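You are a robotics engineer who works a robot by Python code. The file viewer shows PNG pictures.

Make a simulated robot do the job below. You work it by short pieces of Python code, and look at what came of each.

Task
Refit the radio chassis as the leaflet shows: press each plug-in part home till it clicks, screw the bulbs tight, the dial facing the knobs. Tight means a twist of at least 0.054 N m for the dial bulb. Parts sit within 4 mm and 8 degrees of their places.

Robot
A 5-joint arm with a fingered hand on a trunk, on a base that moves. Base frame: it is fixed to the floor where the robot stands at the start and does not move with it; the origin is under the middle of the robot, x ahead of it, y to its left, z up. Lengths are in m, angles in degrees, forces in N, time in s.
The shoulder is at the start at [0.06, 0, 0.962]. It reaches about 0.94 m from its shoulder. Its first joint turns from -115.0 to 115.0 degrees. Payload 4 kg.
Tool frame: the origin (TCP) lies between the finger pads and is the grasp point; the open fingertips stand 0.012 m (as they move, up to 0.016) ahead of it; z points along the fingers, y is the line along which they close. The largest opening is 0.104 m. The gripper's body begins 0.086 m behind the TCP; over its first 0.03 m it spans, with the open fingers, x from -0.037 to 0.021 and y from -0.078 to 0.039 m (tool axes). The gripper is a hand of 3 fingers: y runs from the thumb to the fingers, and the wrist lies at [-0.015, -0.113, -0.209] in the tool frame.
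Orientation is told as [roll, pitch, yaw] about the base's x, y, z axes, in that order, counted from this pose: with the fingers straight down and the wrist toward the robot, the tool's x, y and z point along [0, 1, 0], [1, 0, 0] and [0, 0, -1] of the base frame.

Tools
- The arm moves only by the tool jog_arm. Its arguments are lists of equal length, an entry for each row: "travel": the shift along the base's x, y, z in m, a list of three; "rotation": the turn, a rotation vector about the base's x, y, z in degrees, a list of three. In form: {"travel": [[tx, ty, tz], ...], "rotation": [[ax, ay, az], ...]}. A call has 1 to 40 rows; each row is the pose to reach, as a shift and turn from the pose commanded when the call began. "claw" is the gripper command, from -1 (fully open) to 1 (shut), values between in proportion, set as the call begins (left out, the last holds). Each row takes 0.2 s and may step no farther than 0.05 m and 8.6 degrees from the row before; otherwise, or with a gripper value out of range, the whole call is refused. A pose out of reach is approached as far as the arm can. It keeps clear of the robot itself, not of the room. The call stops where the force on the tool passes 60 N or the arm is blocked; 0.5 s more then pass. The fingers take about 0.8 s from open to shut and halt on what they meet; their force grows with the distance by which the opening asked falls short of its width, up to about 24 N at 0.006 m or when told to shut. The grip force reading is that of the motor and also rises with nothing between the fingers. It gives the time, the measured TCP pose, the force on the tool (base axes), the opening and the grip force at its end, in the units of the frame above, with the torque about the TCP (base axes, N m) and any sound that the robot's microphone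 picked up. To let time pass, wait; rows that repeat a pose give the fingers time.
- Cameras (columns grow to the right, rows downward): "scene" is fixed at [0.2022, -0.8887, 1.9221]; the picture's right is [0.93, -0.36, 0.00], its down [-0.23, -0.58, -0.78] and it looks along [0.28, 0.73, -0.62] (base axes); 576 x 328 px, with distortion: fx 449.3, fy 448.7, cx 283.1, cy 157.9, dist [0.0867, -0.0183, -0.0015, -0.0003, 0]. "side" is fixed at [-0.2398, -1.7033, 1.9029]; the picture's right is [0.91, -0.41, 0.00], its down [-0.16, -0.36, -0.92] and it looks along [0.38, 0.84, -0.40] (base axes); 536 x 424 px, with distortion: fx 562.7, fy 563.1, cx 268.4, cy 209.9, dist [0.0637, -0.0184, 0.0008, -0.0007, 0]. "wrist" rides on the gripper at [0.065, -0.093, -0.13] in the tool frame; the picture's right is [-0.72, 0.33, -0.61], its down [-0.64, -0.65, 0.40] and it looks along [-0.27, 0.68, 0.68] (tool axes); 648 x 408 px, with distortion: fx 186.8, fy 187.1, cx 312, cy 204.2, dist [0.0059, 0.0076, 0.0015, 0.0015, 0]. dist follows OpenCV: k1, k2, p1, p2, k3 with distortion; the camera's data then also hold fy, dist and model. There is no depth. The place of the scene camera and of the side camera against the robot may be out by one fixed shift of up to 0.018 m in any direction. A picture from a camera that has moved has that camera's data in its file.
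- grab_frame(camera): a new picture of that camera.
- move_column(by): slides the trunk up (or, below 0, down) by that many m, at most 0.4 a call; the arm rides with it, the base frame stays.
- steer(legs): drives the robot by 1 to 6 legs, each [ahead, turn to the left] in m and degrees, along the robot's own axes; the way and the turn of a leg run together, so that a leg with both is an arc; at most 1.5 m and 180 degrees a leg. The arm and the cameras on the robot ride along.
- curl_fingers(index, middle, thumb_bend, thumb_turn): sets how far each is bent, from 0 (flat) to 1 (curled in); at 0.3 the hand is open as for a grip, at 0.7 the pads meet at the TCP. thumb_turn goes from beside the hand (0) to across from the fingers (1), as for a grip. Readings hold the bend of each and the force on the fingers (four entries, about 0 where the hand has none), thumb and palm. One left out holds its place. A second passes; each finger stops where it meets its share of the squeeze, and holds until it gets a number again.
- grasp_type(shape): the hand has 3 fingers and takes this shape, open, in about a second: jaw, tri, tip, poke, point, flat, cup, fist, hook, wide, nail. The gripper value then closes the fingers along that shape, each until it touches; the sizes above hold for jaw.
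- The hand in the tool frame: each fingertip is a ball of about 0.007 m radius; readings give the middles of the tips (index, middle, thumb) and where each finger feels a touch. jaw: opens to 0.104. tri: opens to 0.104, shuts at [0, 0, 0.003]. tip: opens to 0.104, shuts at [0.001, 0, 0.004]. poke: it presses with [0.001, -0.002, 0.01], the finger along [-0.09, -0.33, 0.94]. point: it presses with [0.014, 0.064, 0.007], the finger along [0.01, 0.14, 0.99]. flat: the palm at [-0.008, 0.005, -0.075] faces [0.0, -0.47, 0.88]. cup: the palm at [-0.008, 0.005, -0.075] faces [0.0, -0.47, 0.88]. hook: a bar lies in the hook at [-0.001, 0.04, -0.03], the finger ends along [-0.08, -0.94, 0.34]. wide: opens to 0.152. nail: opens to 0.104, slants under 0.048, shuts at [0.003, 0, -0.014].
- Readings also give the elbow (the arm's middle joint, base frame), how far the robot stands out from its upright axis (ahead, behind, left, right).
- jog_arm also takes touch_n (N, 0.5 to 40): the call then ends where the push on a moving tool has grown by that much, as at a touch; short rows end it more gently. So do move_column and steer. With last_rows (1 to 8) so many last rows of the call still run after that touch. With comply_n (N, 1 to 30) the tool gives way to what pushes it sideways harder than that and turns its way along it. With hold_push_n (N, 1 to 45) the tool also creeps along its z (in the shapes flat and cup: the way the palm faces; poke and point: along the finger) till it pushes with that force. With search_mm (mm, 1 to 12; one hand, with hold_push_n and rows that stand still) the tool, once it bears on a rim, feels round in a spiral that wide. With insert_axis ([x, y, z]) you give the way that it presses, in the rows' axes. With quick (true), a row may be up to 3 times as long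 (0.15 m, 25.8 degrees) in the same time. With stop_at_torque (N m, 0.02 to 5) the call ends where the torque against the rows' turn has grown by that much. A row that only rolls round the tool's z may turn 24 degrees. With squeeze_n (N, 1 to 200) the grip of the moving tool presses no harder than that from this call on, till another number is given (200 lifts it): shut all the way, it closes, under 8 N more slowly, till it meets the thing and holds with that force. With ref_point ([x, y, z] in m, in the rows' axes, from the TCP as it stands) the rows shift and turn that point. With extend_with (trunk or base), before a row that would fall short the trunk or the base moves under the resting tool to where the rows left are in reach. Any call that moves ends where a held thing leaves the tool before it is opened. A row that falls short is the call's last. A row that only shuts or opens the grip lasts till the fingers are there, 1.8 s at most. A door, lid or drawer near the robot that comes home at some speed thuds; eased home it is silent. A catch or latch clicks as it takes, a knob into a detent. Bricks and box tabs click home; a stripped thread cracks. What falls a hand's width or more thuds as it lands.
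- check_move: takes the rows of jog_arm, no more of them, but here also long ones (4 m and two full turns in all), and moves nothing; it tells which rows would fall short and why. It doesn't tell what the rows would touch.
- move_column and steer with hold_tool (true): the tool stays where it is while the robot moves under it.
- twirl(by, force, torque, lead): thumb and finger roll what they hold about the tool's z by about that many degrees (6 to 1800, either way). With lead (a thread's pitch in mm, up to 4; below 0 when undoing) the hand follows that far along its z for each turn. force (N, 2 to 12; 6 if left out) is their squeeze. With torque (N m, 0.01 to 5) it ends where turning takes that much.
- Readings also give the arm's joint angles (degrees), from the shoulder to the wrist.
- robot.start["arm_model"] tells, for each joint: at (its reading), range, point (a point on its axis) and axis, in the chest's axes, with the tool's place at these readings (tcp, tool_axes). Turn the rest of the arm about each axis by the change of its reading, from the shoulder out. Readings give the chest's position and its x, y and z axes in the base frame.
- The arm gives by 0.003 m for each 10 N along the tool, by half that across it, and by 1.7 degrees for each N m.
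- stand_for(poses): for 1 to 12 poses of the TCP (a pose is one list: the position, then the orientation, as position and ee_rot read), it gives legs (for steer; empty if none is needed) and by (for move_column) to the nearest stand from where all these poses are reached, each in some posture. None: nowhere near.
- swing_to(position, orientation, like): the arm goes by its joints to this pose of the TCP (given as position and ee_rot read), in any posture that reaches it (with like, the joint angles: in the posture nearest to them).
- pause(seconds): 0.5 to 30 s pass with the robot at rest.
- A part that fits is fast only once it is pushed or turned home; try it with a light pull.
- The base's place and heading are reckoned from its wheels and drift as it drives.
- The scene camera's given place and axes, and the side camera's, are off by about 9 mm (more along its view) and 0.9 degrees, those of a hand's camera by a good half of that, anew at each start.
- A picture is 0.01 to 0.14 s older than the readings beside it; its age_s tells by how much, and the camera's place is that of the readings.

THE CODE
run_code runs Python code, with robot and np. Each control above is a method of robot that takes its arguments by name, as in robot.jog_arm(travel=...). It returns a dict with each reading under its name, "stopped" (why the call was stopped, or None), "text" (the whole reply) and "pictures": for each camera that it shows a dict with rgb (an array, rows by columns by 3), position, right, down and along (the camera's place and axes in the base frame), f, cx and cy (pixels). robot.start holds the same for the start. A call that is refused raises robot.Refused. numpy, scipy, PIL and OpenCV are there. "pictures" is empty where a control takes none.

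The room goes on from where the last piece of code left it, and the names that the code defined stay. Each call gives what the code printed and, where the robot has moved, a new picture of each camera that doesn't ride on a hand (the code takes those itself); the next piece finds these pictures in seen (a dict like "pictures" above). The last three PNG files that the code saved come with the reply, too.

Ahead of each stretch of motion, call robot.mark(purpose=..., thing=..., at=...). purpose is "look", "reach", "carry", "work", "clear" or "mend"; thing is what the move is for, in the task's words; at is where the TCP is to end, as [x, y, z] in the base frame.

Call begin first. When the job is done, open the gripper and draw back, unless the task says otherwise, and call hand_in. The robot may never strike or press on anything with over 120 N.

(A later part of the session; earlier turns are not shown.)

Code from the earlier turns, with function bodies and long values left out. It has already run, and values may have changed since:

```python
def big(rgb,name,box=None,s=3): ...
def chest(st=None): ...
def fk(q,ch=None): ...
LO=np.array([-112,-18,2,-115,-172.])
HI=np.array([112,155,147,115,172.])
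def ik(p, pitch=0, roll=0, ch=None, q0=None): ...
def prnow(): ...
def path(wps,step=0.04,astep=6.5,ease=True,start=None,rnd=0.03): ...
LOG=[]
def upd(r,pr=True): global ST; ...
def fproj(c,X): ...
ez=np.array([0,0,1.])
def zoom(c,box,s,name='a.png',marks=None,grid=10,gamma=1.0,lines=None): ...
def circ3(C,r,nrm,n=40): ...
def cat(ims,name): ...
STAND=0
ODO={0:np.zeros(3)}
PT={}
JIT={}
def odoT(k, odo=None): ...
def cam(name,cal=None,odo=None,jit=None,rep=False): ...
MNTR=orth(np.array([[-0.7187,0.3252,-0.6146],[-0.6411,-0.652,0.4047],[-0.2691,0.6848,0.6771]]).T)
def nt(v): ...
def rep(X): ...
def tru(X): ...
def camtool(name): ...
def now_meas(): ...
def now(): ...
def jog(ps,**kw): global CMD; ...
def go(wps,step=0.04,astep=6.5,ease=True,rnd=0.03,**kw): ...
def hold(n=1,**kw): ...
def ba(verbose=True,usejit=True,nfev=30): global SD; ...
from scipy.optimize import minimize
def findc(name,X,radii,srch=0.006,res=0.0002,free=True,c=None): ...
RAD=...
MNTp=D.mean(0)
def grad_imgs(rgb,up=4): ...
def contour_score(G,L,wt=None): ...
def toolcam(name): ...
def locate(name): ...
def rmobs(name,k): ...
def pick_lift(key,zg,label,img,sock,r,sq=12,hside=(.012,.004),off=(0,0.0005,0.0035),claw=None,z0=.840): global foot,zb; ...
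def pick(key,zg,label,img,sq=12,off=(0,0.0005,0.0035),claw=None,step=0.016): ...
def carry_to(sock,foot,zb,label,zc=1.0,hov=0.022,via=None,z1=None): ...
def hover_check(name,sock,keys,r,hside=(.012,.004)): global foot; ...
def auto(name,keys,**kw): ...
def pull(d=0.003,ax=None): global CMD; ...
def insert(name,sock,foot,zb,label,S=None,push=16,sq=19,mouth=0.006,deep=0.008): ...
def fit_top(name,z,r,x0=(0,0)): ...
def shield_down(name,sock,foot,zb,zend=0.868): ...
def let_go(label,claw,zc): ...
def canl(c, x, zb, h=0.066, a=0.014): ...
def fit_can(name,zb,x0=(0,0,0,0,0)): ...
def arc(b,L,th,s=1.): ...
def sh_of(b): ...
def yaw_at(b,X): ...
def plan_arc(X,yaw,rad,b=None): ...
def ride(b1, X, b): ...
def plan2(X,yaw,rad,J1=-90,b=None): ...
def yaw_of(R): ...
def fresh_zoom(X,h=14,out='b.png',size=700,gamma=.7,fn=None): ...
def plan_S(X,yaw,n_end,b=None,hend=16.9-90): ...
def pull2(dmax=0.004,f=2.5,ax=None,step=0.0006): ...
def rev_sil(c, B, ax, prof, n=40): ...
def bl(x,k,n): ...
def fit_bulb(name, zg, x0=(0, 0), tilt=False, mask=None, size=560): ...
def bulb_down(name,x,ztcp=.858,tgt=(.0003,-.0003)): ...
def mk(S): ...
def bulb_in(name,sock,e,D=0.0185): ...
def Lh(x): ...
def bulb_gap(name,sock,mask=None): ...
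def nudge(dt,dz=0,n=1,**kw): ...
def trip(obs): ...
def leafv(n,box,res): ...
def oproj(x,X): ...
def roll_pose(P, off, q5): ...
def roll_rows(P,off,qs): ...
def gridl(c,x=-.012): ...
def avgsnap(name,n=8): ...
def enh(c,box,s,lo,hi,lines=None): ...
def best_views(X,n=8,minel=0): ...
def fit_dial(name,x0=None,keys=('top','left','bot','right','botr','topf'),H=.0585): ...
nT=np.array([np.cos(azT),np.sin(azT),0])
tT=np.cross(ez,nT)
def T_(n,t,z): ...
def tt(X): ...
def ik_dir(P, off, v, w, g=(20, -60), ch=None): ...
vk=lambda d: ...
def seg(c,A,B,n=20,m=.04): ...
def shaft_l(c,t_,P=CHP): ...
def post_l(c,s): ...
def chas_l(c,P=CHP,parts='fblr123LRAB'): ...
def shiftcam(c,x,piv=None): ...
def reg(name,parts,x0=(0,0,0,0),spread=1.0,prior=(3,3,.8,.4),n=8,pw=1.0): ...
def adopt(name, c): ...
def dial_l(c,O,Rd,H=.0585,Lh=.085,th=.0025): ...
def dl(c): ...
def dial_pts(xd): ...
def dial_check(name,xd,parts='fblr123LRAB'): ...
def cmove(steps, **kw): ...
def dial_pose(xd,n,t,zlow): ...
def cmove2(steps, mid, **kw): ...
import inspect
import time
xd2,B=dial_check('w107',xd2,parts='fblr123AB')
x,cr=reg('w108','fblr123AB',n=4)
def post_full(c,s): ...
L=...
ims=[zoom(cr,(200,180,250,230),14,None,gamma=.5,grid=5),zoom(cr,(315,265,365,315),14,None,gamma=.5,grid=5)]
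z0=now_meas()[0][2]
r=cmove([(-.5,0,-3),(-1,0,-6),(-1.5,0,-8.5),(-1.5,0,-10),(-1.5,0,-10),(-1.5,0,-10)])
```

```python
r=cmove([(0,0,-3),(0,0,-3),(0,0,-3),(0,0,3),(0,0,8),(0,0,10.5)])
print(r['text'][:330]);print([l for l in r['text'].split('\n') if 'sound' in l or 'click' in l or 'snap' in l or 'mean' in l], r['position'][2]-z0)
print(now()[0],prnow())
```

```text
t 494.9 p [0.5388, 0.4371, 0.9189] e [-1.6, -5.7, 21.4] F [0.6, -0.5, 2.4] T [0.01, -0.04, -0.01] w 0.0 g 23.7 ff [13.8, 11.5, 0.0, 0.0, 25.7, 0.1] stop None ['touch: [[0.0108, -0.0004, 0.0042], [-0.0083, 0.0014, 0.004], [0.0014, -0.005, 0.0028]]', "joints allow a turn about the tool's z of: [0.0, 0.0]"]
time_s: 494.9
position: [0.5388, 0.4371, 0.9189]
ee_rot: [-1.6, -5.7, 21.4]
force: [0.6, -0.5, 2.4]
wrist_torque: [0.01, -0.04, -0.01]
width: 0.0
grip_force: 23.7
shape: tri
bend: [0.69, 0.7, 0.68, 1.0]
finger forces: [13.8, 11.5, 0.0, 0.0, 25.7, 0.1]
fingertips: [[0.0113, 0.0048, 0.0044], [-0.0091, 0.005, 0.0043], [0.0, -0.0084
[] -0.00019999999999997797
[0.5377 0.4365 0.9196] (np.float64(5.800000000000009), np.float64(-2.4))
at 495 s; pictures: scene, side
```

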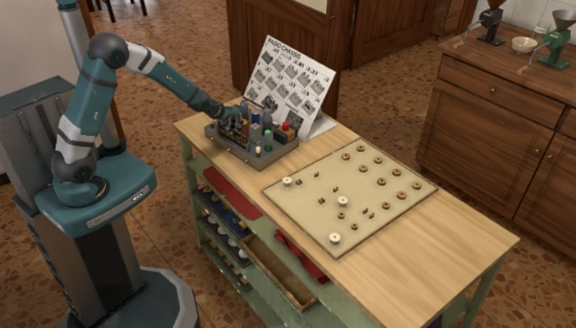

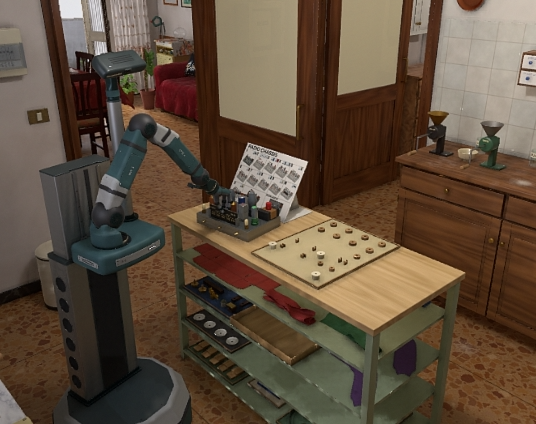

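```python
import types
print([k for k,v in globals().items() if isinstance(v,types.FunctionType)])
print({k:np.round(v,4).tolist() for k,v in PT.items()})
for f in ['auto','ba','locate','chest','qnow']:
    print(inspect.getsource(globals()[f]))
print(LO,HI,chest(),MNTp,MNTR)
```

```text
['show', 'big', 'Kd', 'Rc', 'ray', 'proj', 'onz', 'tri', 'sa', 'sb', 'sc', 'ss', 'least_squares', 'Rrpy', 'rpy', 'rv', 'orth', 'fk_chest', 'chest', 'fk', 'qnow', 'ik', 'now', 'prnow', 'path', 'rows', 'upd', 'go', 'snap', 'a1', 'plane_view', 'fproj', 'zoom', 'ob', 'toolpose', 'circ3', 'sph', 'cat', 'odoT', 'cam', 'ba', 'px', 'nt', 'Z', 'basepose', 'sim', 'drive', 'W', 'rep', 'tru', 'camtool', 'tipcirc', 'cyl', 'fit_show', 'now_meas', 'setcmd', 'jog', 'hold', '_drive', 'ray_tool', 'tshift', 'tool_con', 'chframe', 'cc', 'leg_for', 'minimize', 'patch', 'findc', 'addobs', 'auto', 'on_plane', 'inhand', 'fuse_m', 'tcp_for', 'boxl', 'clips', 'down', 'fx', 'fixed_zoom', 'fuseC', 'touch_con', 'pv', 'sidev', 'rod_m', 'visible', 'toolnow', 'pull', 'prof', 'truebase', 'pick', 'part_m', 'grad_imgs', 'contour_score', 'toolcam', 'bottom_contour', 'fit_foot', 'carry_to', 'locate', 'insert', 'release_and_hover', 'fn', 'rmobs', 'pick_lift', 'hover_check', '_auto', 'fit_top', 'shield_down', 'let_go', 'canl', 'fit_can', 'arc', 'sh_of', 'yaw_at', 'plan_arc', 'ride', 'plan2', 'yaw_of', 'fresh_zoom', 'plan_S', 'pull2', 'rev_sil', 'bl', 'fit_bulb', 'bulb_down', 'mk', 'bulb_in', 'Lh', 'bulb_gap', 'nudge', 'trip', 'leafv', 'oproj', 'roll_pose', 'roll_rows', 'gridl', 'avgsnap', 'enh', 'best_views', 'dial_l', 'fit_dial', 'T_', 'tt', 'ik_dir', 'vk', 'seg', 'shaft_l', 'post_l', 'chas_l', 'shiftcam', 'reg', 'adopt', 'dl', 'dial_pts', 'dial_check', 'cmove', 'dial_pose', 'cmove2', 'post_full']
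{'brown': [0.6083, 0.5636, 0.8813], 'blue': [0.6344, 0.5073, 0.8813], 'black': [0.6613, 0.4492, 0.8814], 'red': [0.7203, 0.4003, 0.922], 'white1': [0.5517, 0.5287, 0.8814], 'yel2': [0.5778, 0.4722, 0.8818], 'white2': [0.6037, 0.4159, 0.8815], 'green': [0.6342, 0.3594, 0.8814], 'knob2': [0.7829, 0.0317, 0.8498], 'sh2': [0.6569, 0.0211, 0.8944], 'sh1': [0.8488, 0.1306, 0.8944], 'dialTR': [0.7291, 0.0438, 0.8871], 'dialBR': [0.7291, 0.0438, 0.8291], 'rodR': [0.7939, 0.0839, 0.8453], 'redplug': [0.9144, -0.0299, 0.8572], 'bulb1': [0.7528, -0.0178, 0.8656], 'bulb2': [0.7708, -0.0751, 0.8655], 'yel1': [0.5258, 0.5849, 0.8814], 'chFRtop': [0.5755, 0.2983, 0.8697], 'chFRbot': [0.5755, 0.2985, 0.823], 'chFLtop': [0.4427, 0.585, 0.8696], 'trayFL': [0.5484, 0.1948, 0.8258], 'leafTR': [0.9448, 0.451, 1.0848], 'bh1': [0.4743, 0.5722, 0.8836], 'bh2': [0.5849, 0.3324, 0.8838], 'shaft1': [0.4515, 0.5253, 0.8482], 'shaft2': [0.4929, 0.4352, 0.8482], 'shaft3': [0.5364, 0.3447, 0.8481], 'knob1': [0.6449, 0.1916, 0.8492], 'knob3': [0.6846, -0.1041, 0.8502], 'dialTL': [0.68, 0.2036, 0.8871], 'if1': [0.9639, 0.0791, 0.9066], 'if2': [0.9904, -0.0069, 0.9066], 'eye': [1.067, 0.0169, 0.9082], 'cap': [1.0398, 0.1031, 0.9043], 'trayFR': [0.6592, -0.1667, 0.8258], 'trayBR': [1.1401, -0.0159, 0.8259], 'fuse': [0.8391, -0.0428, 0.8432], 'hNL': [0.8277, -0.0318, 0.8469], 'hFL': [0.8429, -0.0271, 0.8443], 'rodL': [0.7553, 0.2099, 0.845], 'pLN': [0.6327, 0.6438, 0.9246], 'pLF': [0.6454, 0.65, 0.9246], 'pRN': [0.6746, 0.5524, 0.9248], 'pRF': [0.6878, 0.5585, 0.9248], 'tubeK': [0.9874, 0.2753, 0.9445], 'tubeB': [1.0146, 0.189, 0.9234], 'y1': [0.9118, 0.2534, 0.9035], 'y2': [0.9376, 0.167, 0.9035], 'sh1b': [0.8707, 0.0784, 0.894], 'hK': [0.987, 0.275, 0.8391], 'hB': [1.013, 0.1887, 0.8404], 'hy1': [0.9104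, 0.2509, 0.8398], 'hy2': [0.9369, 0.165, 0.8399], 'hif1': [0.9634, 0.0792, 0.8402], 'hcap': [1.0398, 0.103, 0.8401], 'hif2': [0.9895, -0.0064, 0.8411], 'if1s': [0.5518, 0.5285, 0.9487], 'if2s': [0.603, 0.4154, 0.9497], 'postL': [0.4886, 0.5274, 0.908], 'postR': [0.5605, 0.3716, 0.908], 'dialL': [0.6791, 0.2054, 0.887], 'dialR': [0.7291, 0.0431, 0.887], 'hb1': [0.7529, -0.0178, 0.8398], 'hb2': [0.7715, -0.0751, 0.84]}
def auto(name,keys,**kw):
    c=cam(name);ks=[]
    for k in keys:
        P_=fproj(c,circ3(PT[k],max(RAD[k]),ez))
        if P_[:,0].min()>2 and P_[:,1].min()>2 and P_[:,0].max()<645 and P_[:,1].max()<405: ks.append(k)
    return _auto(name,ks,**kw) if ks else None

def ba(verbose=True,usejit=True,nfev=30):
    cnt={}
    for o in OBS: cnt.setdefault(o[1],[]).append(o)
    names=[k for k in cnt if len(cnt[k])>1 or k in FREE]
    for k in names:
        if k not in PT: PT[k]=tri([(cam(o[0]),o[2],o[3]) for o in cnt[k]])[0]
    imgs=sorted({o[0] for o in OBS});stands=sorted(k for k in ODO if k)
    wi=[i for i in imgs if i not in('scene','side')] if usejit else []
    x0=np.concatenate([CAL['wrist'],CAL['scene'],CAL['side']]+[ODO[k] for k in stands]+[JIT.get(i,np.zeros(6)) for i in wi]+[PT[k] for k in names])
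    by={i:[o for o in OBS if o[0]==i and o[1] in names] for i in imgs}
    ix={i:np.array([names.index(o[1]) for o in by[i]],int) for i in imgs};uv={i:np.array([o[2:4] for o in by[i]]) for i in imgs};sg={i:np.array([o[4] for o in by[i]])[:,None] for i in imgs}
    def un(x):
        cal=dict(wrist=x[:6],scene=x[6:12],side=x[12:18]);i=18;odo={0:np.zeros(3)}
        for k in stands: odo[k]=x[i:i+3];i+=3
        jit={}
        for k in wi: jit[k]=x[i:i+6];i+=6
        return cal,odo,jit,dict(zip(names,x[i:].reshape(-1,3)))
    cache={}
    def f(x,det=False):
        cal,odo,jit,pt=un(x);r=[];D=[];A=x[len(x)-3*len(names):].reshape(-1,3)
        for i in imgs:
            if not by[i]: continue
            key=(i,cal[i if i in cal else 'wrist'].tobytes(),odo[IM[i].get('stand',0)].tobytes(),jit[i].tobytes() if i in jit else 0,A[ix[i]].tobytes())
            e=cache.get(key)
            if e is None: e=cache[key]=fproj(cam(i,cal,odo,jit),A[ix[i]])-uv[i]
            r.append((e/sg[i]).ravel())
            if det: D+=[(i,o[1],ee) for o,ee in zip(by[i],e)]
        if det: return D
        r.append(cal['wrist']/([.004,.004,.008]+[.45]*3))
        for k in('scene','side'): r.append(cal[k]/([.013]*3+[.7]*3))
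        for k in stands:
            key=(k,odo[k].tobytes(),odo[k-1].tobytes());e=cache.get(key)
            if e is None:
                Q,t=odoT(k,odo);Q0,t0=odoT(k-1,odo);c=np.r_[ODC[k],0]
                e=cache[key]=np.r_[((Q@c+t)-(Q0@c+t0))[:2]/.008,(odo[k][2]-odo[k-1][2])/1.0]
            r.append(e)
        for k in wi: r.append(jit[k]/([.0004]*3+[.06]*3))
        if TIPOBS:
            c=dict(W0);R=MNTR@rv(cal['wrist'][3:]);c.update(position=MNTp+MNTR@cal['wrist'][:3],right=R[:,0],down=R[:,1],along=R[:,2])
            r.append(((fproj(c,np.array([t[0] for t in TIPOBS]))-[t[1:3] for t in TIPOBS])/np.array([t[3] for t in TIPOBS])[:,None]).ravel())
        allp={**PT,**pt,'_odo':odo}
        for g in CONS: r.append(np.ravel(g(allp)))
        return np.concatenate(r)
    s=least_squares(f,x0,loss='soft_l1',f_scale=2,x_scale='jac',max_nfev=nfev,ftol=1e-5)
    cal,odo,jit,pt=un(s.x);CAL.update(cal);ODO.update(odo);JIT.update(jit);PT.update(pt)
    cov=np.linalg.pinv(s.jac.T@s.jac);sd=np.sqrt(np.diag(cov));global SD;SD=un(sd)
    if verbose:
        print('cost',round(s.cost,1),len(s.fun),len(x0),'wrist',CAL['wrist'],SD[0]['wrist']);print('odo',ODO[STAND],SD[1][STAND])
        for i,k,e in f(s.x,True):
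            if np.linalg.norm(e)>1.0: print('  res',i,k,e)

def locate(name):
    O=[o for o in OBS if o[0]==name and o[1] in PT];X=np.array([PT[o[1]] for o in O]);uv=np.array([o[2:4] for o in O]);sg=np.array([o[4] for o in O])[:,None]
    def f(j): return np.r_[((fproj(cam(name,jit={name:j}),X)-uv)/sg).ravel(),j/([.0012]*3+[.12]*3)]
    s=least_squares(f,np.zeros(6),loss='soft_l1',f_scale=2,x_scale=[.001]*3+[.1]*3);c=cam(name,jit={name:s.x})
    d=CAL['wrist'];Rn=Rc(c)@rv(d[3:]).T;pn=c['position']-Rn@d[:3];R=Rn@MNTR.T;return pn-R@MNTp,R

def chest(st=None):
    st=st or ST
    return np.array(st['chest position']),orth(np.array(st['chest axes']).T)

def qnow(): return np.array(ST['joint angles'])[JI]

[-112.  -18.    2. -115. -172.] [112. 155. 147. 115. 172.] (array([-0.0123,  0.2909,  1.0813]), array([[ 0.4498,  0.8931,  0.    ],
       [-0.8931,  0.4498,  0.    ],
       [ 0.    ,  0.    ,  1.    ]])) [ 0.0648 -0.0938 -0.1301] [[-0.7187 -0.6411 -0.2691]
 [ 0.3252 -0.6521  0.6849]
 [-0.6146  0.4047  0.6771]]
at 495 s; pictures: none, as the robot has not moved
```

```python
seen_=set()
for l in LOG:
    if l.get('shape')=='tip':
        k=round(l['width'],3)
        if k not in seen_:
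            seen_.add(k);print(l['width'],l['bend'],l['fingertips'],l['grip_force'])
Q,_=odoT(STAND)
offk=np.array([0.001,0,0.0035])
for k in('knob1','knob2','knob3'):
    for d in(26,32,38):
        x,R,q,e=ik_dir(rep(np.r_[PT[k][:2],.838]),offk,vk(-d),ez,(30,60))
        Rt=Q@R;print(k,d,np.round(x,3),np.round(q,1),round(e,5),'z az',np.round(np.degrees(np.arctan2(Rt[1,2],Rt[0,2])),1),'y',np.round(Rt[:,1],2),'wrist',np.round(tru(x[:3])+Rt@[-.015,-.113,-.209],3))
for t_ in(.1,0,-.1):
    for d in(12,18,24):
        x,R,q,e=ik_dir(rep(T_(-.05,t_,.848)),offk,vk(d),Q.T@nT,(-20,80))
        Rt=np.array([nT,tT,ez])@Q@R;print(t_,d,np.round(x,3),np.round(q,1),round(e,5),'y(n,t,z)',np.round(Rt[:,1],2),'z',np.round(Rt[:,2],2))
```

```text
0.0978 [0.31, 0.9, 0.3, 0.97] [[-0.0004, 0.0584, 0.0021], [-0.0095, -0.0044, -0.0421], [-0.0007, -0.0586, 0.002]] 0.1
0.0393 [0.53, 0.93, 0.55, 1.0] [[0.0003, 0.0275, 0.0038], [-0.0097, -0.0044, -0.0465], [-0.0003, -0.0293, 0.0035]] 0.2
0.0322 [0.56, 0.93, 0.58, 1.0] [[-0.0004, 0.0241, 0.0033], [-0.0097, -0.0044, -0.0465], [-0.0004, -0.0235, 0.0031]] 0.0
0.0035 [0.71, 0.95, 0.67, 1.0] [[0.0021, 0.0028, 0.0031], [-0.0097, -0.004, -0.0497], [0.0005, -0.0071, 0.0018]] 11.7
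0.0083 [0.67, 0.93, 0.67, 1.0] [[0.0009, 0.0105, 0.0035], [-0.0089, -0.004, -0.0482], [-0.0007, -0.0127, 0.0032]] 0.0
0.0163 [0.63, 0.93, 0.64, 1.0] [[-0.0002, 0.0142, 0.004], [-0.0088, -0.0037, -0.0465], [-0.0008, -0.0159, 0.0031]] 0.0
0.0168 [0.63, 0.93, 0.64, 1.0] [[-0.0002, 0.0142, 0.004], [-0.0088, -0.0037, -0.0465], [-0.0008, -0.0159, 0.0031]] 0.0
0.0057 [0.7, 0.96, 0.66, 1.0] [[0.0017, 0.0062, 0.0032], [-0.0096, -0.0026, -0.0509], [0.001, -0.013, 0.0025]] 2.9
0.0118 [0.68, 0.96, 0.63, 1.0] [[0.0017, 0.0092, 0.0034], [-0.0096, -0.0026, -0.0509], [0.0017, -0.0165, 0.0032]] 0.2
0.0031 [0.67, 0.96, 0.68, 1.0] [[0.0014, 0.0093, 0.0047], [-0.0096, -0.0026, -0.0509], [-0.0001, -0.0111, 0.0026]] 2.3
0.0049 [0.68, 0.98, 0.68, 1.0] [[0.0014, 0.009, 0.0033], [-0.0084, -0.0027, -0.0545], [-0.0001, -0.0111, 0.0026]] 4.5
0.0 [0.7, 0.98, 0.71, 1.0] [[0.0018, 0.0036, 0.0035], [-0.0092, -0.0041, -0.0548], [-0.0004, -0.0066, 0.0026]] 8.4
0.0018 [0.69, 0.96, 0.69, 1.0] [[0.0015, 0.008, 0.0036], [-0.0087, -0.0044, -0.0519], [-0.0007, -0.0089, 0.0024]] 0.1
0.0125 [0.63, 0.93, 0.65, 1.0] [[0.0002, 0.0146, 0.004], [-0.0097, -0.0044, -0.0465], [0.0017, -0.0138, 0.003]] 0.7
0.0215 [0.6, 0.94, 0.61, 1.0] [[0.0, 0.0185, 0.0052], [-0.0074, -0.0035, -0.048], [-0.0002, -0.0207, 0.0027]] 0.0
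0.0924 [0.31, 0.91, 0.34, 0.98] [[0.0011, 0.0584, 0.0015], [-0.0083, -0.0028, -0.0425], [-0.0001, -0.0585, 0.0027]] 0.0
0.0301 [0.62, 0.93, 0.57, 1.0] [[0.0009, 0.0186, 0.003], [-0.0092, -0.0031, -0.0475], [-0.0001, -0.0238, 0.0021]] 7.9
0.0112 [0.66, 0.98, 0.65, 1.0] [[0.0013, 0.0117, 0.0043], [-0.0092, -0.0032, -0.0551], [0.001, -0.0143, 0.0032]] 5.1
0.0096 [0.66, 1.0, 0.66, 1.0] [[0.0009, 0.0106, 0.0045], [-0.0087, -0.0025, -0.0574], [0.0003, -0.0131, 0.0036]] 4.8
0.0337 [0.57, 0.93, 0.58, 1.0] [[0.0008, 0.0243, 0.0042], [-0.0086, -0.0041, -0.0469], [-0.0002, -0.0237, 0.0035]] 0.1
0.0257 [0.6, 0.93, 0.61, 1.0] [[-0.0005, 0.0192, 0.0038], [-0.0086, -0.0041, -0.0469], [0.0002, -0.0191, 0.0032]] 2.7
0.0094 [0.67, 0.97, 0.66, 1.0] [[0.0012, 0.0106, 0.0046], [-0.0079, -0.0027, -0.0544], [-0.0003, -0.0122, 0.0025]] 15.6
0.0267 [0.59, 0.95, 0.6, 1.0] [[-0.001, 0.0204, 0.0043], [-0.0089, -0.0042, -0.0499], [0.0009, -0.0207, 0.0026]] 0.0
0.0234 [0.6, 0.93, 0.61, 1.0] [[-0.0005, 0.0199, 0.0036], [-0.009, -0.0039, -0.0472], [0.0004, -0.0195, 0.0028]] 0.1
0.0218 [0.62, 0.94, 0.62, 1.0] [[-0.0003, 0.017, 0.004], [-0.0081, -0.0033, -0.0493], [0.001, -0.0185, 0.0037]] 0.1
0.0235 [0.61, 0.93, 0.61, 1.0] [[0.0001, 0.0172, 0.0039], [-0.0091, -0.0031, -0.0471], [-0.0007, -0.0193, 0.003]] 0.1
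0.0247 [0.6, 0.95, 0.61, 1.0] [[0.0008, 0.0193, 0.004], [-0.0085, -0.0041, -0.0515], [0.0, -0.0195, 0.0037]] 0.0
knob1 26 [ 0.643  0.173  0.839 32.498 73.64 ] [-54.   53.3 114.  -56.8  73.6] 0.0 z az 32.2 y [ 0.53 -0.85  0.  ] wrist [0.417 0.182 0.917]
knob1 32 [ 0.644  0.173  0.839 27.954 69.389] [-54.   50.5 113.9 -49.3  69.4] 0.0 z az 33.8 y [ 0.56 -0.83 -0.  ] wrist [0.425 0.18  0.937]
knob1 38 [ 0.644  0.173  0.839 23.54  64.816] [-54.   48.1 113.1 -41.8  64.8] 0.0 z az 35.9 y [ 0.59 -0.81 -0.  ] wrist [0.435 0.179 0.956]
knob2 26 [ 0.777  0.01   0.839 32.5   73.639] [-43.9  67.6  75.1 -32.2  73.6] 0.0 z az 22.2 y [ 0.38 -0.93  0.  ] wrist [0.557 0.062 0.917]
knob2 32 [ 0.777  0.01   0.839 27.955 69.388] [-43.9  65.9  74.3 -25.2  69.4] 0.0 z az 23.8 y [ 0.4  -0.92 -0.  ] wrist [0.565 0.059 0.937]
knob2 38 [ 0.777  0.01   0.839 23.541 64.814] [-43.9  64.8  72.6 -17.9  64.8] 0.0 z az 25.9 y [ 0.44 -0.9  -0.  ] wrist [0.574 0.056 0.956]
knob3 26 [ 0.675 -0.122  0.839 32.501 73.637] [-31.8  62.5  87.3 -39.4  73.6] 0.0 z az 10.0 y [ 0.17 -0.98  0.  ] wrist [ 0.47  -0.027  0.917]
knob3 32 [ 0.675 -0.122  0.839 27.957 69.386] [-31.8  60.6  86.7 -32.3  69.4] 0.0 z az 11.6 y [ 0.2  -0.98 -0.  ] wrist [ 0.477 -0.032  0.937]
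knob3 38 [ 0.675 -0.122  0.839 23.543 64.812] [-31.8  59.2  85.4 -25.   64.8] 0.0 z az 13.7 y [ 0.24 -0.97  0.  ] wrist [ 0.485 -0.036  0.956]
0.1 12 [  0.447   0.506   0.851 -27.415 102.389] [-91.6  32.3 112.8  25.3 102.4] 0.0 y(n,t,z) [-0.   -0.78 -0.62] z [ 0.21  0.61 -0.77]
0.1 18 [  0.447   0.505   0.85  -22.661 106.458] [-91.8  30.9 117.2  17.6 106.5] 0.0 y(n,t,z) [-0.   -0.77 -0.64] z [ 0.31  0.61 -0.73]
0.1 24 [  0.446   0.505   0.85  -17.964 110.77 ] [-92.   30.  121.2   9.8 110.8] 0.0 y(n,t,z) [-0.   -0.75 -0.66] z [ 0.41  0.6  -0.69]
0 12 [  0.486   0.414   0.851 -27.384  90.424] [-79.8  32.3 112.5  25.6  90.4] 0.0 y(n,t,z) [ 0.   -0.8  -0.59] z [ 0.21  0.58 -0.79]
0 18 [  0.486   0.414   0.85  -22.623  94.214] [-79.9  30.8 117.   17.9  94.2] 0.0 y(n,t,z) [-0.  -0.8 -0.6] z [ 0.31  0.57 -0.76]
0 24 [  0.486   0.414   0.85  -17.927  98.145] [-80.1  29.7 121.1  10.1  98.1] 0.0 y(n,t,z) [-0.   -0.8  -0.61] z [ 0.41  0.55 -0.73]
-0.1 12 [  0.526   0.322   0.851 -26.954  79.007] [-68.5  34.5 108.2  27.3  79. ] 0.0 y(n,t,z) [-0.   -0.82 -0.57] z [ 0.21  0.55 -0.81]
-0.1 18 [  0.526   0.322   0.851 -21.974  82.518] [-68.6  32.7 113.   19.3  82.5] 0.0 y(n,t,z) [-0.   -0.83 -0.55] z [ 0.31  0.53 -0.79]
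-0.1 24 [  0.525   0.322   0.85  -17.053  86.068] [-68.7  31.4 117.5  11.2  86.1] 0.0 y(n,t,z) [ 0.   -0.84 -0.55] z [ 0.41  0.5  -0.76]
at 495 s; pictures: none, as the robot has not moved
```

```python
x,c=reg('w104','fblr123AB',n=4);adopt('w104',c);print(ODO[STAND])
Q,_=odoT(STAND)
offk=np.array([0.0,0,0.0035])
def knob_pose(X,d=32,zg=.838):
    return ik_dir(rep(np.r_[X[:2],zg]),offk,vk(-d),ez,(30,60))
xg,Rg,q,e=knob_pose(PT['knob1'])
hov=np.r_[xg[:3]-.035*Rg[:,2]+[0,0,.025],xg[3:]]
p,R=now()
ps=path([[p[0]-.003,p[1]-.001,.975,5,-2],[.545,.31,.995,14,30],hov],rnd=.04)
print(len(ps),hov,[np.round(a[0],3).tolist() for a in ps])
r=let_go('dial',0.68,0.975)
r=hold(2)
robot.mark(purpose='reach',thing='knob',at=hov[:3].tolist())
r=go([[p[0]-.003,p[1]-.001,.975,5,-2],[.545,.31,.995,14,30],hov],rnd=.04)
r=upd(robot.grasp_type(shape='tip'))
time.sleep(.4)
c=avgsnap('w109',6);big(c['rgb'],'a.png',None,2)
```

```text
[-0.0057 -0.0012  1.533 ]
18 [ 0.62    0.1577  0.8834 27.9539 69.3894] [[0.537, 0.436, 0.94], [0.536, 0.426, 0.97], [0.537, 0.409, 0.978], [0.538, 0.391, 0.982], [0.54, 0.374, 0.985], [0.541, 0.357, 0.988], [0.543, 0.34, 0.99], [0.546, 0.322, 0.989], [0.55, 0.305, 0.986], [0.556, 0.288, 0.978], [0.565, 0.27, 0.966], [0.573, 0.253, 0.953], [0.582, 0.235, 0.94], [0.591, 0.216, 0.926], [0.6, 0.198, 0.913], [0.61, 0.179, 0.899], [0.617, 0.164, 0.888], [0.62, 0.158, 0.883]]
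t 496.1 p [0.5377, 0.438, 0.9186] e [-1.6, -5.7, 21.5] F [-0.6, 0.3, -0.7] T [-0.03, 0.0, 0.01] w 0.0157 g 0.1 ff [0.1, 0.0, 0.0, 0.0, 0.0, 0.0] stop None ['mean force: [-0.15, -0.03, 0.97]', "joints allow a turn about the tool's z of: [0.0, 0.0]"]
t 496.6 p [0.5377, 0.438, 0.9186] e [-1.6, -5.7, 21.5] F [0.0, -0.5, 0.4] T [-0.04, 0.02, 0.0] w 0.0156 g 0.1 ff [0.1, 0.1, 0.0, 0.0, 0.0, 0.1] stop None ['mean force: [0.18, -0.01, -0.12]', "joints allow a turn about the tool's z of: [0.0, 0.0]"]
t 500.8 p [0.6191, 0.1564, 0.8831] e [57.9, 0.1, -59.8] F [0.2, 0.0, 0.2] T [0.0, 0.01, -0.01] w 0.0156 g 0.1 ff [0.0, 0.0, 0.1, 0.0, 0.0, 0.1] stop None ["joints allow a turn about the tool's z of: [0.0, 0.0]"]
t 501.7 p [0.6188, 0.1564, 0.8832] e [57.9, 0.1, -59.8] F [1.1, -0.7, 0.1] T [0.01, 0.01, 0.01] w 0.0981 g 0.1 ff [0.1, 0.0, 0.0, 0.0, 0.0, 0.1] stop None []
at 502 s; pictures: scene, side, a.png
```

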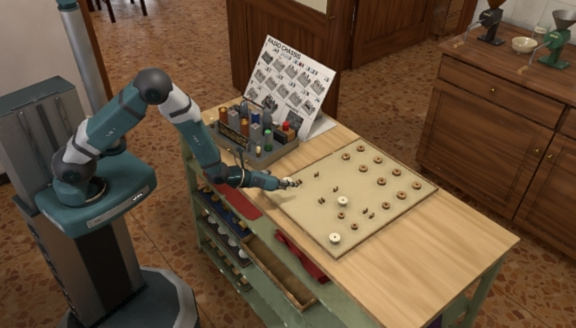

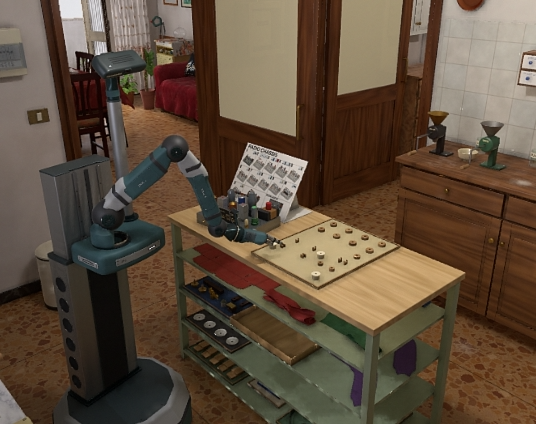

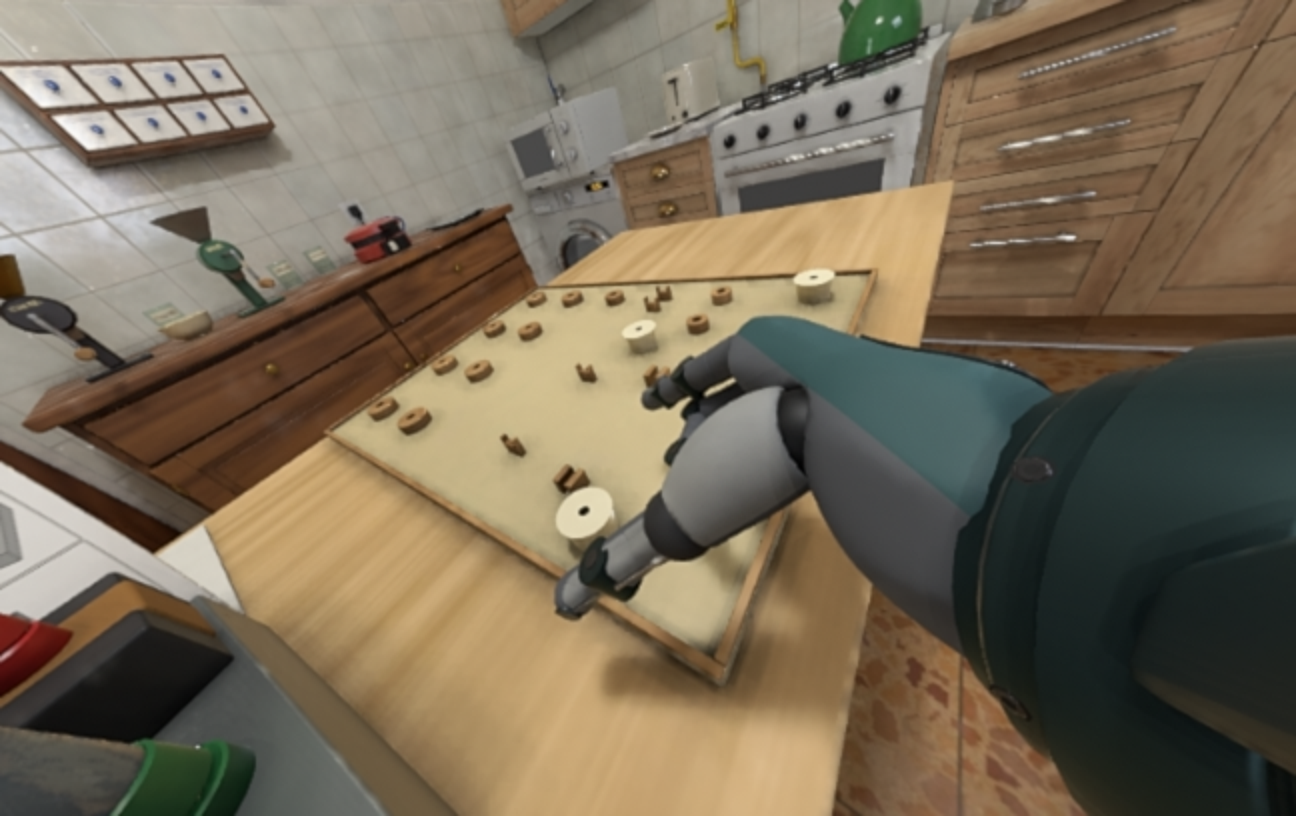

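```python
print(RAD['knob1'],RAD['knob2'])
I=auto('w109',['hK','hB','hy1','hy2','hcap','hif1','hif2','hb1','hb2','knob1','knob2','knob3'],srch=.006,out='b.png')
ba(False)
print(ODO[STAND],JIT['w109'],[PT[k] for k in('knob1','knob2','knob3')])
c=cam('w109')
K=PT['knob1']
L=[fproj(c,circ3(K,.017,ez)),fproj(c,circ3(K,.0032,ez)),fproj(c,circ3(np.r_[K[:2],.826],.012,ez))]
zoom(c,(255,220,385,350),9,'a.png',lines=L,gamma=.9)
print(nt(PT['trayFL']),nt(K))
```

```text
(0.003, 0.0171) (0.003, 0.0171)
hK d(mm) [2.3 2.4] r [ 4.2 17. ] [189.4 201.9]
hB d(mm) [-1.9  2.5] r [ 3.9 16.6] [220.5 180.3]
hy1 d(mm) [-0.8  1.9] r [ 3.8 16. ] [205.2 207.9]
hy2 d(mm) [-0.5  1.2] r [ 3.5 16.3] [238.  182.9]
hcap d(mm) [-0.5  1.6] r [ 3.9 16.4] [246.  162.3]
hif1 d(mm) [-0.2  1.5] r [ 3.5 15.7] [263.7 163.1]
hif2 d(mm) [-3.5  2.9] r [ 4.2 15.9] [284.9 147.2]
hb1 d(mm) [-1.1  1.9] r [ 3.8 11. ] [347.9 159.2]
hb2 d(mm) [-1.8  1.3] r [ 3.7 11.4] [360.1 145. ]
knob1 d(mm) [-1.6  1.3] r [ 2.4 17.3] [291.5 255.1]
knob2 d(mm) [-1.   1.3] r [ 2.6 17.3] [319. 164.]
knob3 d(mm) [-1.6  2.4] r [ 2.7 17.2] [406.4 138.1]
[-0.0055 -0.0016  1.5291] [ 0.     -0.0001  0.0005 -0.0031  0.0661 -0.0079] [array([0.6443, 0.1922, 0.8494]), array([0.7826, 0.0324, 0.85  ]), array([ 0.6842, -0.1035,  0.8503])]
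[0.581  0.0276 0.8261] [ 0.6723 -0.0034  0.8494]
at 502 s; pictures: a.png
```

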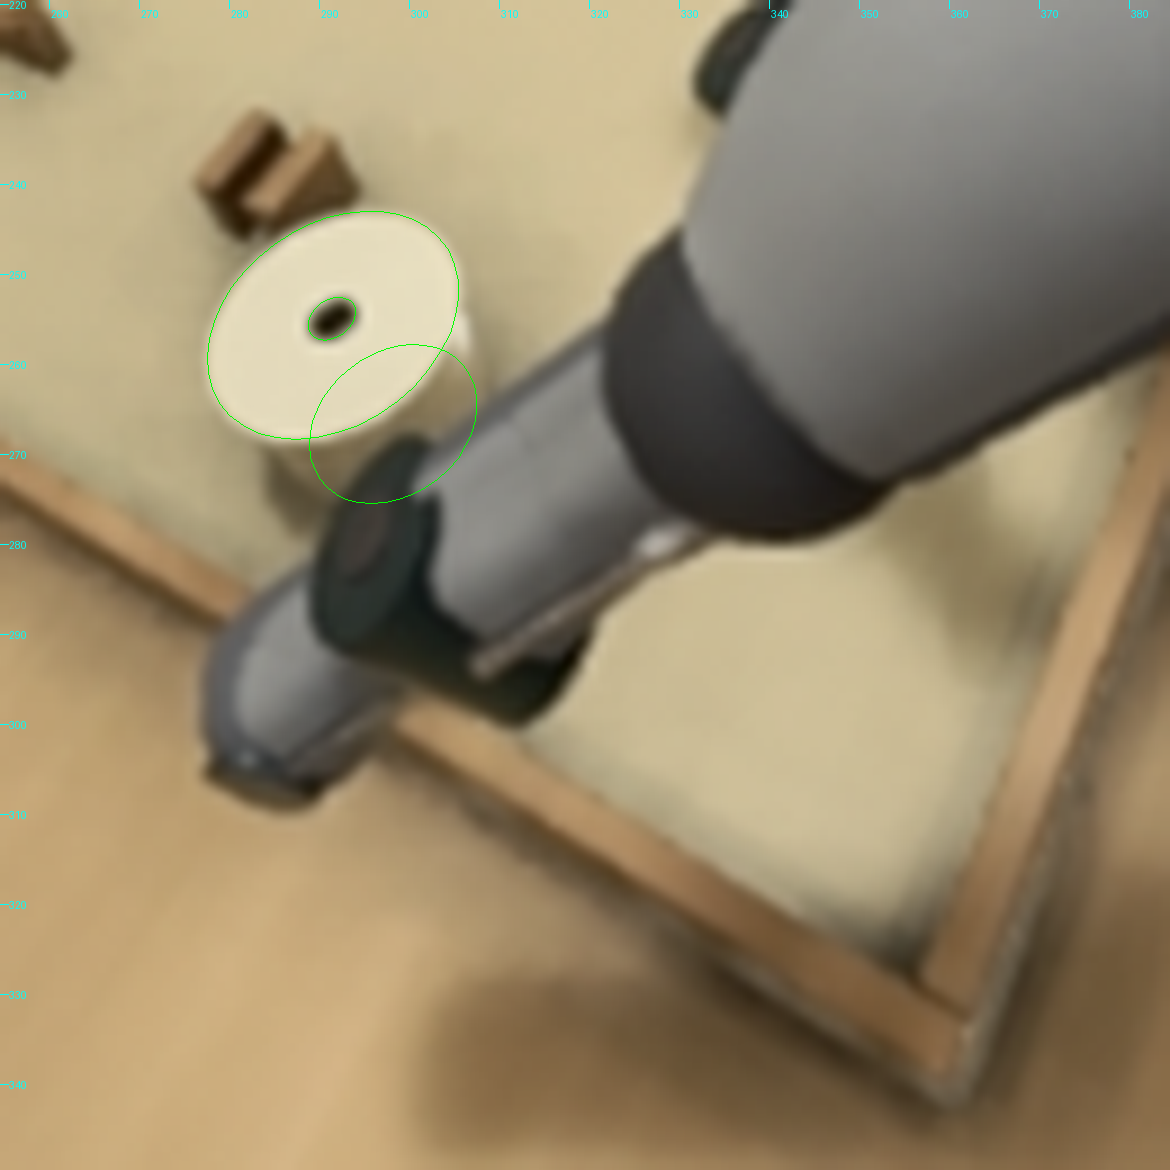

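```python
CMD=None
xg,Rg,q,e=knob_pose(PT['knob1'],32,.8385)
robot.mark(purpose='reach',thing='knob',at=xg[:3].tolist())
pre=np.r_[xg[:3]-.022*Rg[:,2]+[0,0,.002],xg[3:]]
r=go([pre],claw=1-.040/.052,step=.015)
r=go([xg],step=.008,touch_n=2.5)
time.sleep(.4)
c=avgsnap('w110',6);c=cam('w110')
print(r['fingertips'],xg)
Y,uv,rr,I=findc('w110',PT['knob1'],(.003,.0171),srch=.005);print(Y-PT['knob1'],rr)
p,R=camtool('w110');print('knob top in tool',R.T@(Y-p),'pinch level',R.T@(Y-ez*.011-p))
L=[fproj(c,circ3(Y,.017,ez)),fproj(c,circ3(Y,.0032,ez))]
zoom(c,(265,185,385,305),9,'a.png',lines=L,gamma=.9)
```

```text
t 503.0 p [0.6287, 0.1655, 0.8552] e [58.0, -0.1, -58.6] F [0.8, -0.1, -0.7] T [-0.03, -0.02, 0.0] w 0.0416 g 2.3 ff [0.0, 0.0, 0.0, 0.1, 0.0, 0.0] stop None ["joints allow a turn about the tool's z of: [0.0, 0.0]"]
t 504.6 p [0.6424, 0.1738, 0.8436] e [58.0, -0.1, -57.7] F [-0.5, -0.7, 1.7] T [0.05, 0.0, 0.01] w 0.0406 g 0.0 ff [0.0, 0.0, 0.0, 0.0, 1.2, 0.0] stop stopped in row 5: the force on the tool changed by as much as was asked; the commanded pose now lies on the row's line, as far along as the tool got ['touch: [-, -, [-0.0052, -0.0298, 0.0106]]', "joints allow a turn about the tool's z of: [0.0, 0.0]", "stopped in row 5: the force on the tool changed by as much as was asked; the commanded pose now lies on the row's line, as far along as the tool got"]
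[[0.0001, 0.0273, 0.0035], [-0.0082, -0.0038, -0.0464], [0.0003, -0.0279, 0.0035]] [ 0.6444  0.1746  0.8404 27.9638 69.3972]
[0.002  0.0012 0.    ] [0.0024 0.0174]
knob top in tool [0.0084 0.0013 0.0036] pinch level [-0.001   0.0013  0.0094]
at 505 s; pictures: scene, side, a.png
```

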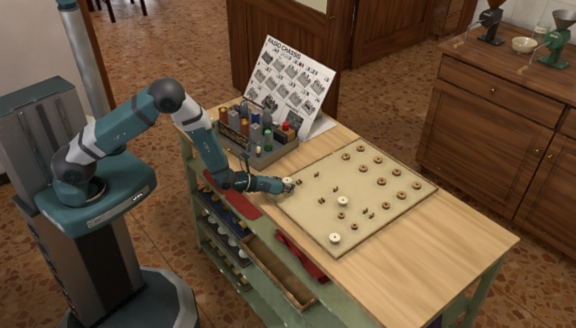

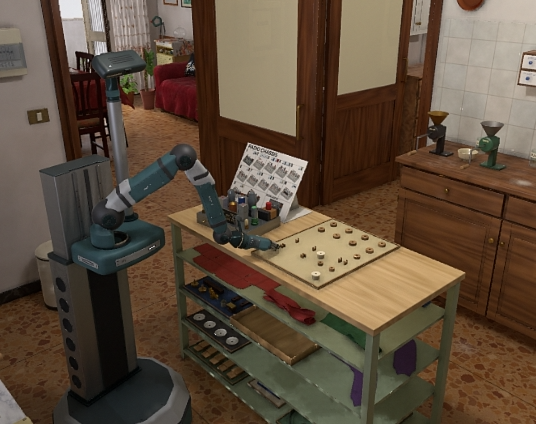

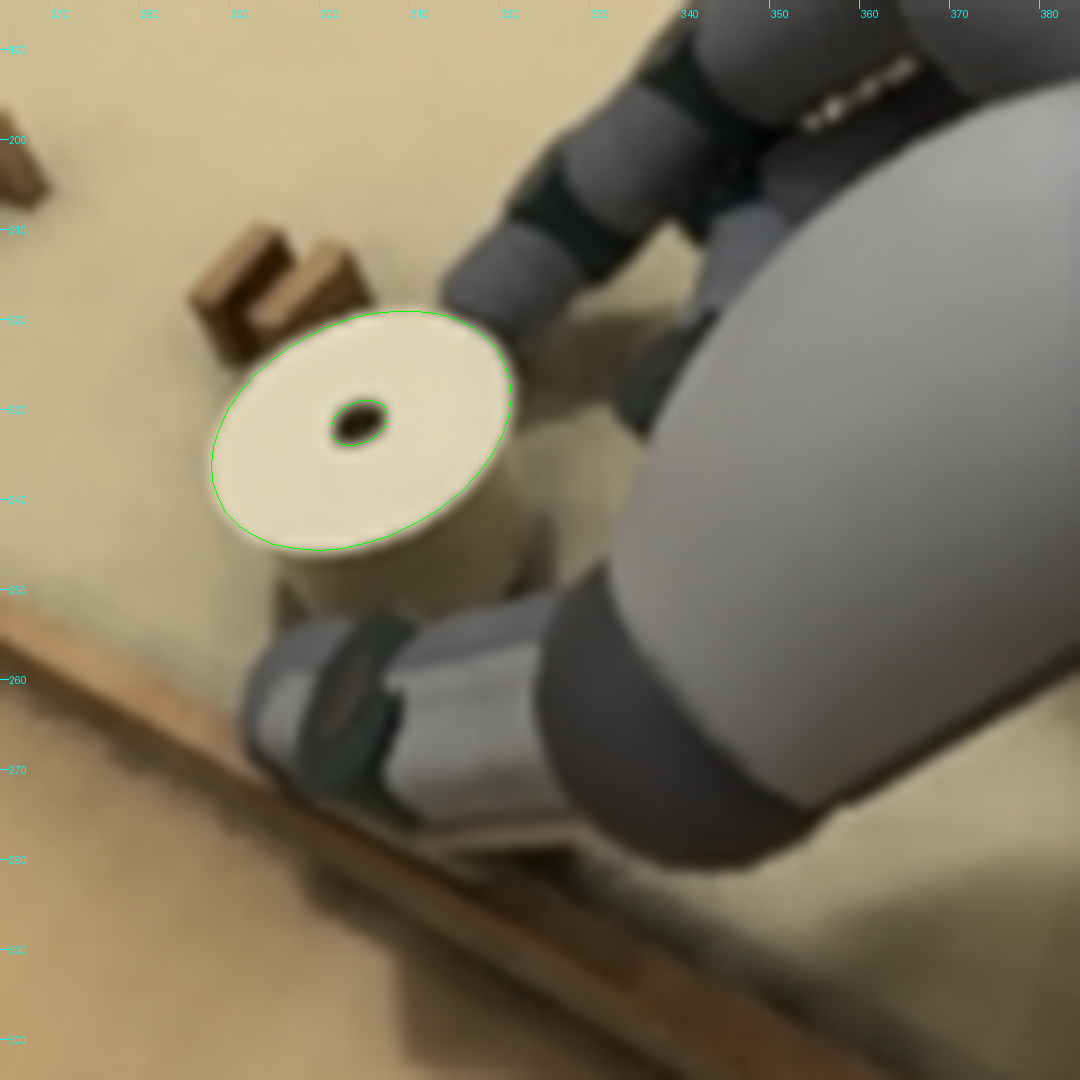

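```python
def tmove(steps,**kw):
    # cumulative steps in (forward along the fingers' ground track, tool y, up) mm
    p,R=now();pr=prnow();Ra=fk(ik(p,*pr)[0])[1];f=R[:,2].copy();f[2]=0;f/=np.linalg.norm(f);ps=[]
    for s in steps:
        d=(f*s[0]+R[:,1]*s[1]+ez*s[2])/1000;ps.append((p+d,fk(ik(p+d,*pr)[0])[1]@Ra.T@R))
    return jog(ps,**kw)
r=tmove([(2,1.3,0),(3.8,1.3,-1.0)],claw=1-.035/.052)
r=tmove([(0,0,-1),(0,0,-2.0)],claw=1-.0305/.052)
time.sleep(.3)
c=avgsnap('w111',6);c=cam('w111')
print(r['fingertips'])
Y,uv,rr,I=findc('w111',PT['knob1'],(.003,.0171),srch=.005);print(Y-PT['knob1'],rr)
p,R=camtool('w111');print('knob top in tool',R.T@(Y-p),'pinch level',R.T@(Y-ez*.011-p))
L=[fproj(c,circ3(Y,.017,ez)),fproj(c,circ3(Y,.0032,ez))]
zoom(c,(265,185,385,305),9,'a.png',lines=L,gamma=.9)
```

```text
t 505.6 p [0.6441, 0.1745, 0.8421] e [58.1, -0.1, -57.6] F [0.1, -0.9, -0.4] T [0.0, -0.05, 0.02] w 0.0315 g 0.1 ff [0.0, 0.0, 0.0, 0.0, 1.2, 0.0] stop None ['touch: [-, -, [-0.0062, -0.0308, 0.0066]]', "joints allow a turn about the tool's z of: [0.0, 0.0]"]
t 507.0 p [0.6458, 0.1733, 0.8406] e [58.1, -0.1, -57.6] F [0.1, 0.7, 0.5] T [0.0, -0.04, 0.02] w 0.0317 g 0.0 ff [0.0, 0.1, 0.0, 0.1, 0.1, 0.0] stop None ["joints allow a turn about the tool's z of: [0.0, 0.0]"]
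[[0.0, 0.0223, 0.0045], [-0.0092, -0.0038, -0.0469], [-0.0003, -0.0246, 0.0027]]
[ 0.0014 -0.      0.    ] [0.0024 0.0174]
knob top in tool [ 0.0101 -0.0004 -0.0006] pinch level [ 0.0008 -0.0004  0.0052]
at 507 s; pictures: scene, side, a.png
```

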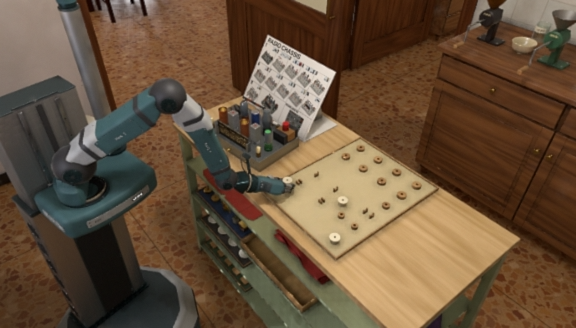

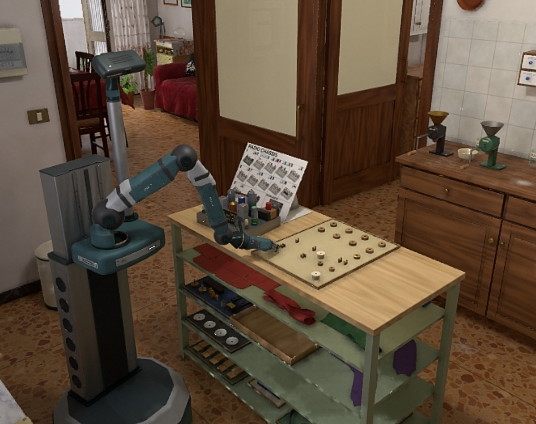

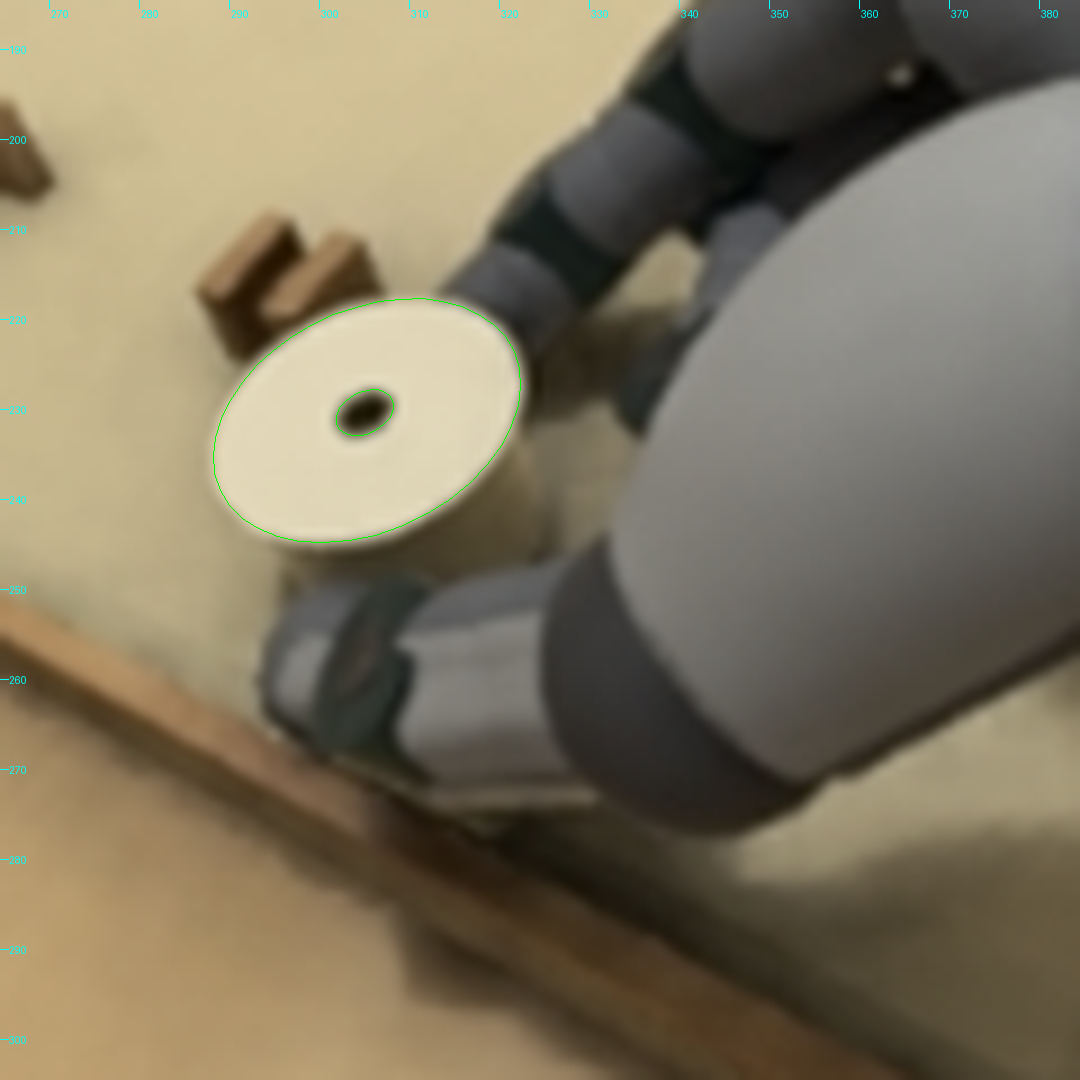

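```python
r=tmove([(1.2,-.3,-.2)]*3,claw=1,squeeze_n=5)
time.sleep(.3)
print(r['fingertips'],r.get('touch'))
def knob_l(c,O,ax):
    return [fproj(c,circ3(O,.0172,ax,60)),fproj(c,circ3(O,.0027,ax,14))]
def fit_knob(name,O0,d0=-32,free_ang=True,n=6):
    c=toolcam(name);G=grad_imgs(c['rgb']);sc=np.array([.0007,.0007,.0007,1.5,1.])
    def ax(x):
        a=vk(x[3])+[0,np.tan(np.radians(x[4])),0];return a/np.linalg.norm(a)
    x0=np.r_[O0,d0,0];rng=np.random.default_rng(0);best=None
    f=lambda y:-contour_score(G,knob_l(c,(x0+y*sc)[:3],ax(x0+y*sc)))
    for k in range(n):
        y0=rng.normal(size=5)*(1. if k else 0);s=minimize(f,y0,method='Nelder-Mead',options=dict(xatol=.02,initial_simplex=np.vstack([y0,y0+np.eye(5)*.7])))
        if best is None or s.fun<best.fun:best=s
    x=x0+best.x*sc;return x,ax(x),zoom(c,(275,195,355,275),9,None,lines=knob_l(c,x[:3],ax(x)),gamma=.9)
c=avgsnap('w112',8);c=cam('w112')
Y,uv,rr,I=findc('w112',PT['knob1'],(.003,.0171),srch=.005);print(Y-PT['knob1'],rr)
p,R=camtool('w112');O=R.T@(Y-p);print('knob top in tool',O,'pinch level',R.T@(Y-ez*.011-p))
xk,ak,I=fit_knob('w112',O);print(xk);I.save('a.png')
x1,a1_,I=fit_knob('w111',O);print('w111',x1)
x1,a1_,I=fit_knob('w110',O+[-.0017,.0017,.004]);print('w110',x1)
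```

```text
t 508.1 p [0.6457, 0.1744, 0.8394] e [58.1, -0.1, -57.5] F [0.0, 0.6, -0.5] T [0.01, -0.04, -0.06] w 0.0248 g 4.9 ff [4.9, 0.0, 0.0, 0.1, 4.9, 0.0] stop None ['mean force: [-0.23, 0.06, 0.21]', 'touch: [[0.001, 0.0143, 0.0029], -, [0.0013, -0.0145, 0.0029]]', "joints allow a turn about the tool's z of: [0.0, 0.0]"]
[[-0.0002, 0.0193, 0.0037], [-0.0089, -0.0036, -0.0507], [0.0003, -0.0193, 0.0034]] [[0.001, 0.0143, 0.0029], None, [0.0013, -0.0145, 0.0029]]
[0.0049 0.0001 0.    ] [0.0025 0.0175]
knob top in tool [ 0.0105  0.0014 -0.0002] pinch level [0.0011 0.0014 0.0056]
[  0.0108   0.0008  -0.0011 -32.826   -0.378 ]
w111 [  0.0101  -0.0003  -0.0006 -32.7997  -0.7905]
w110 [  0.0086   0.001    0.0032 -32.8798  -0.8466]
at 508 s; pictures: scene, side, a.png
```

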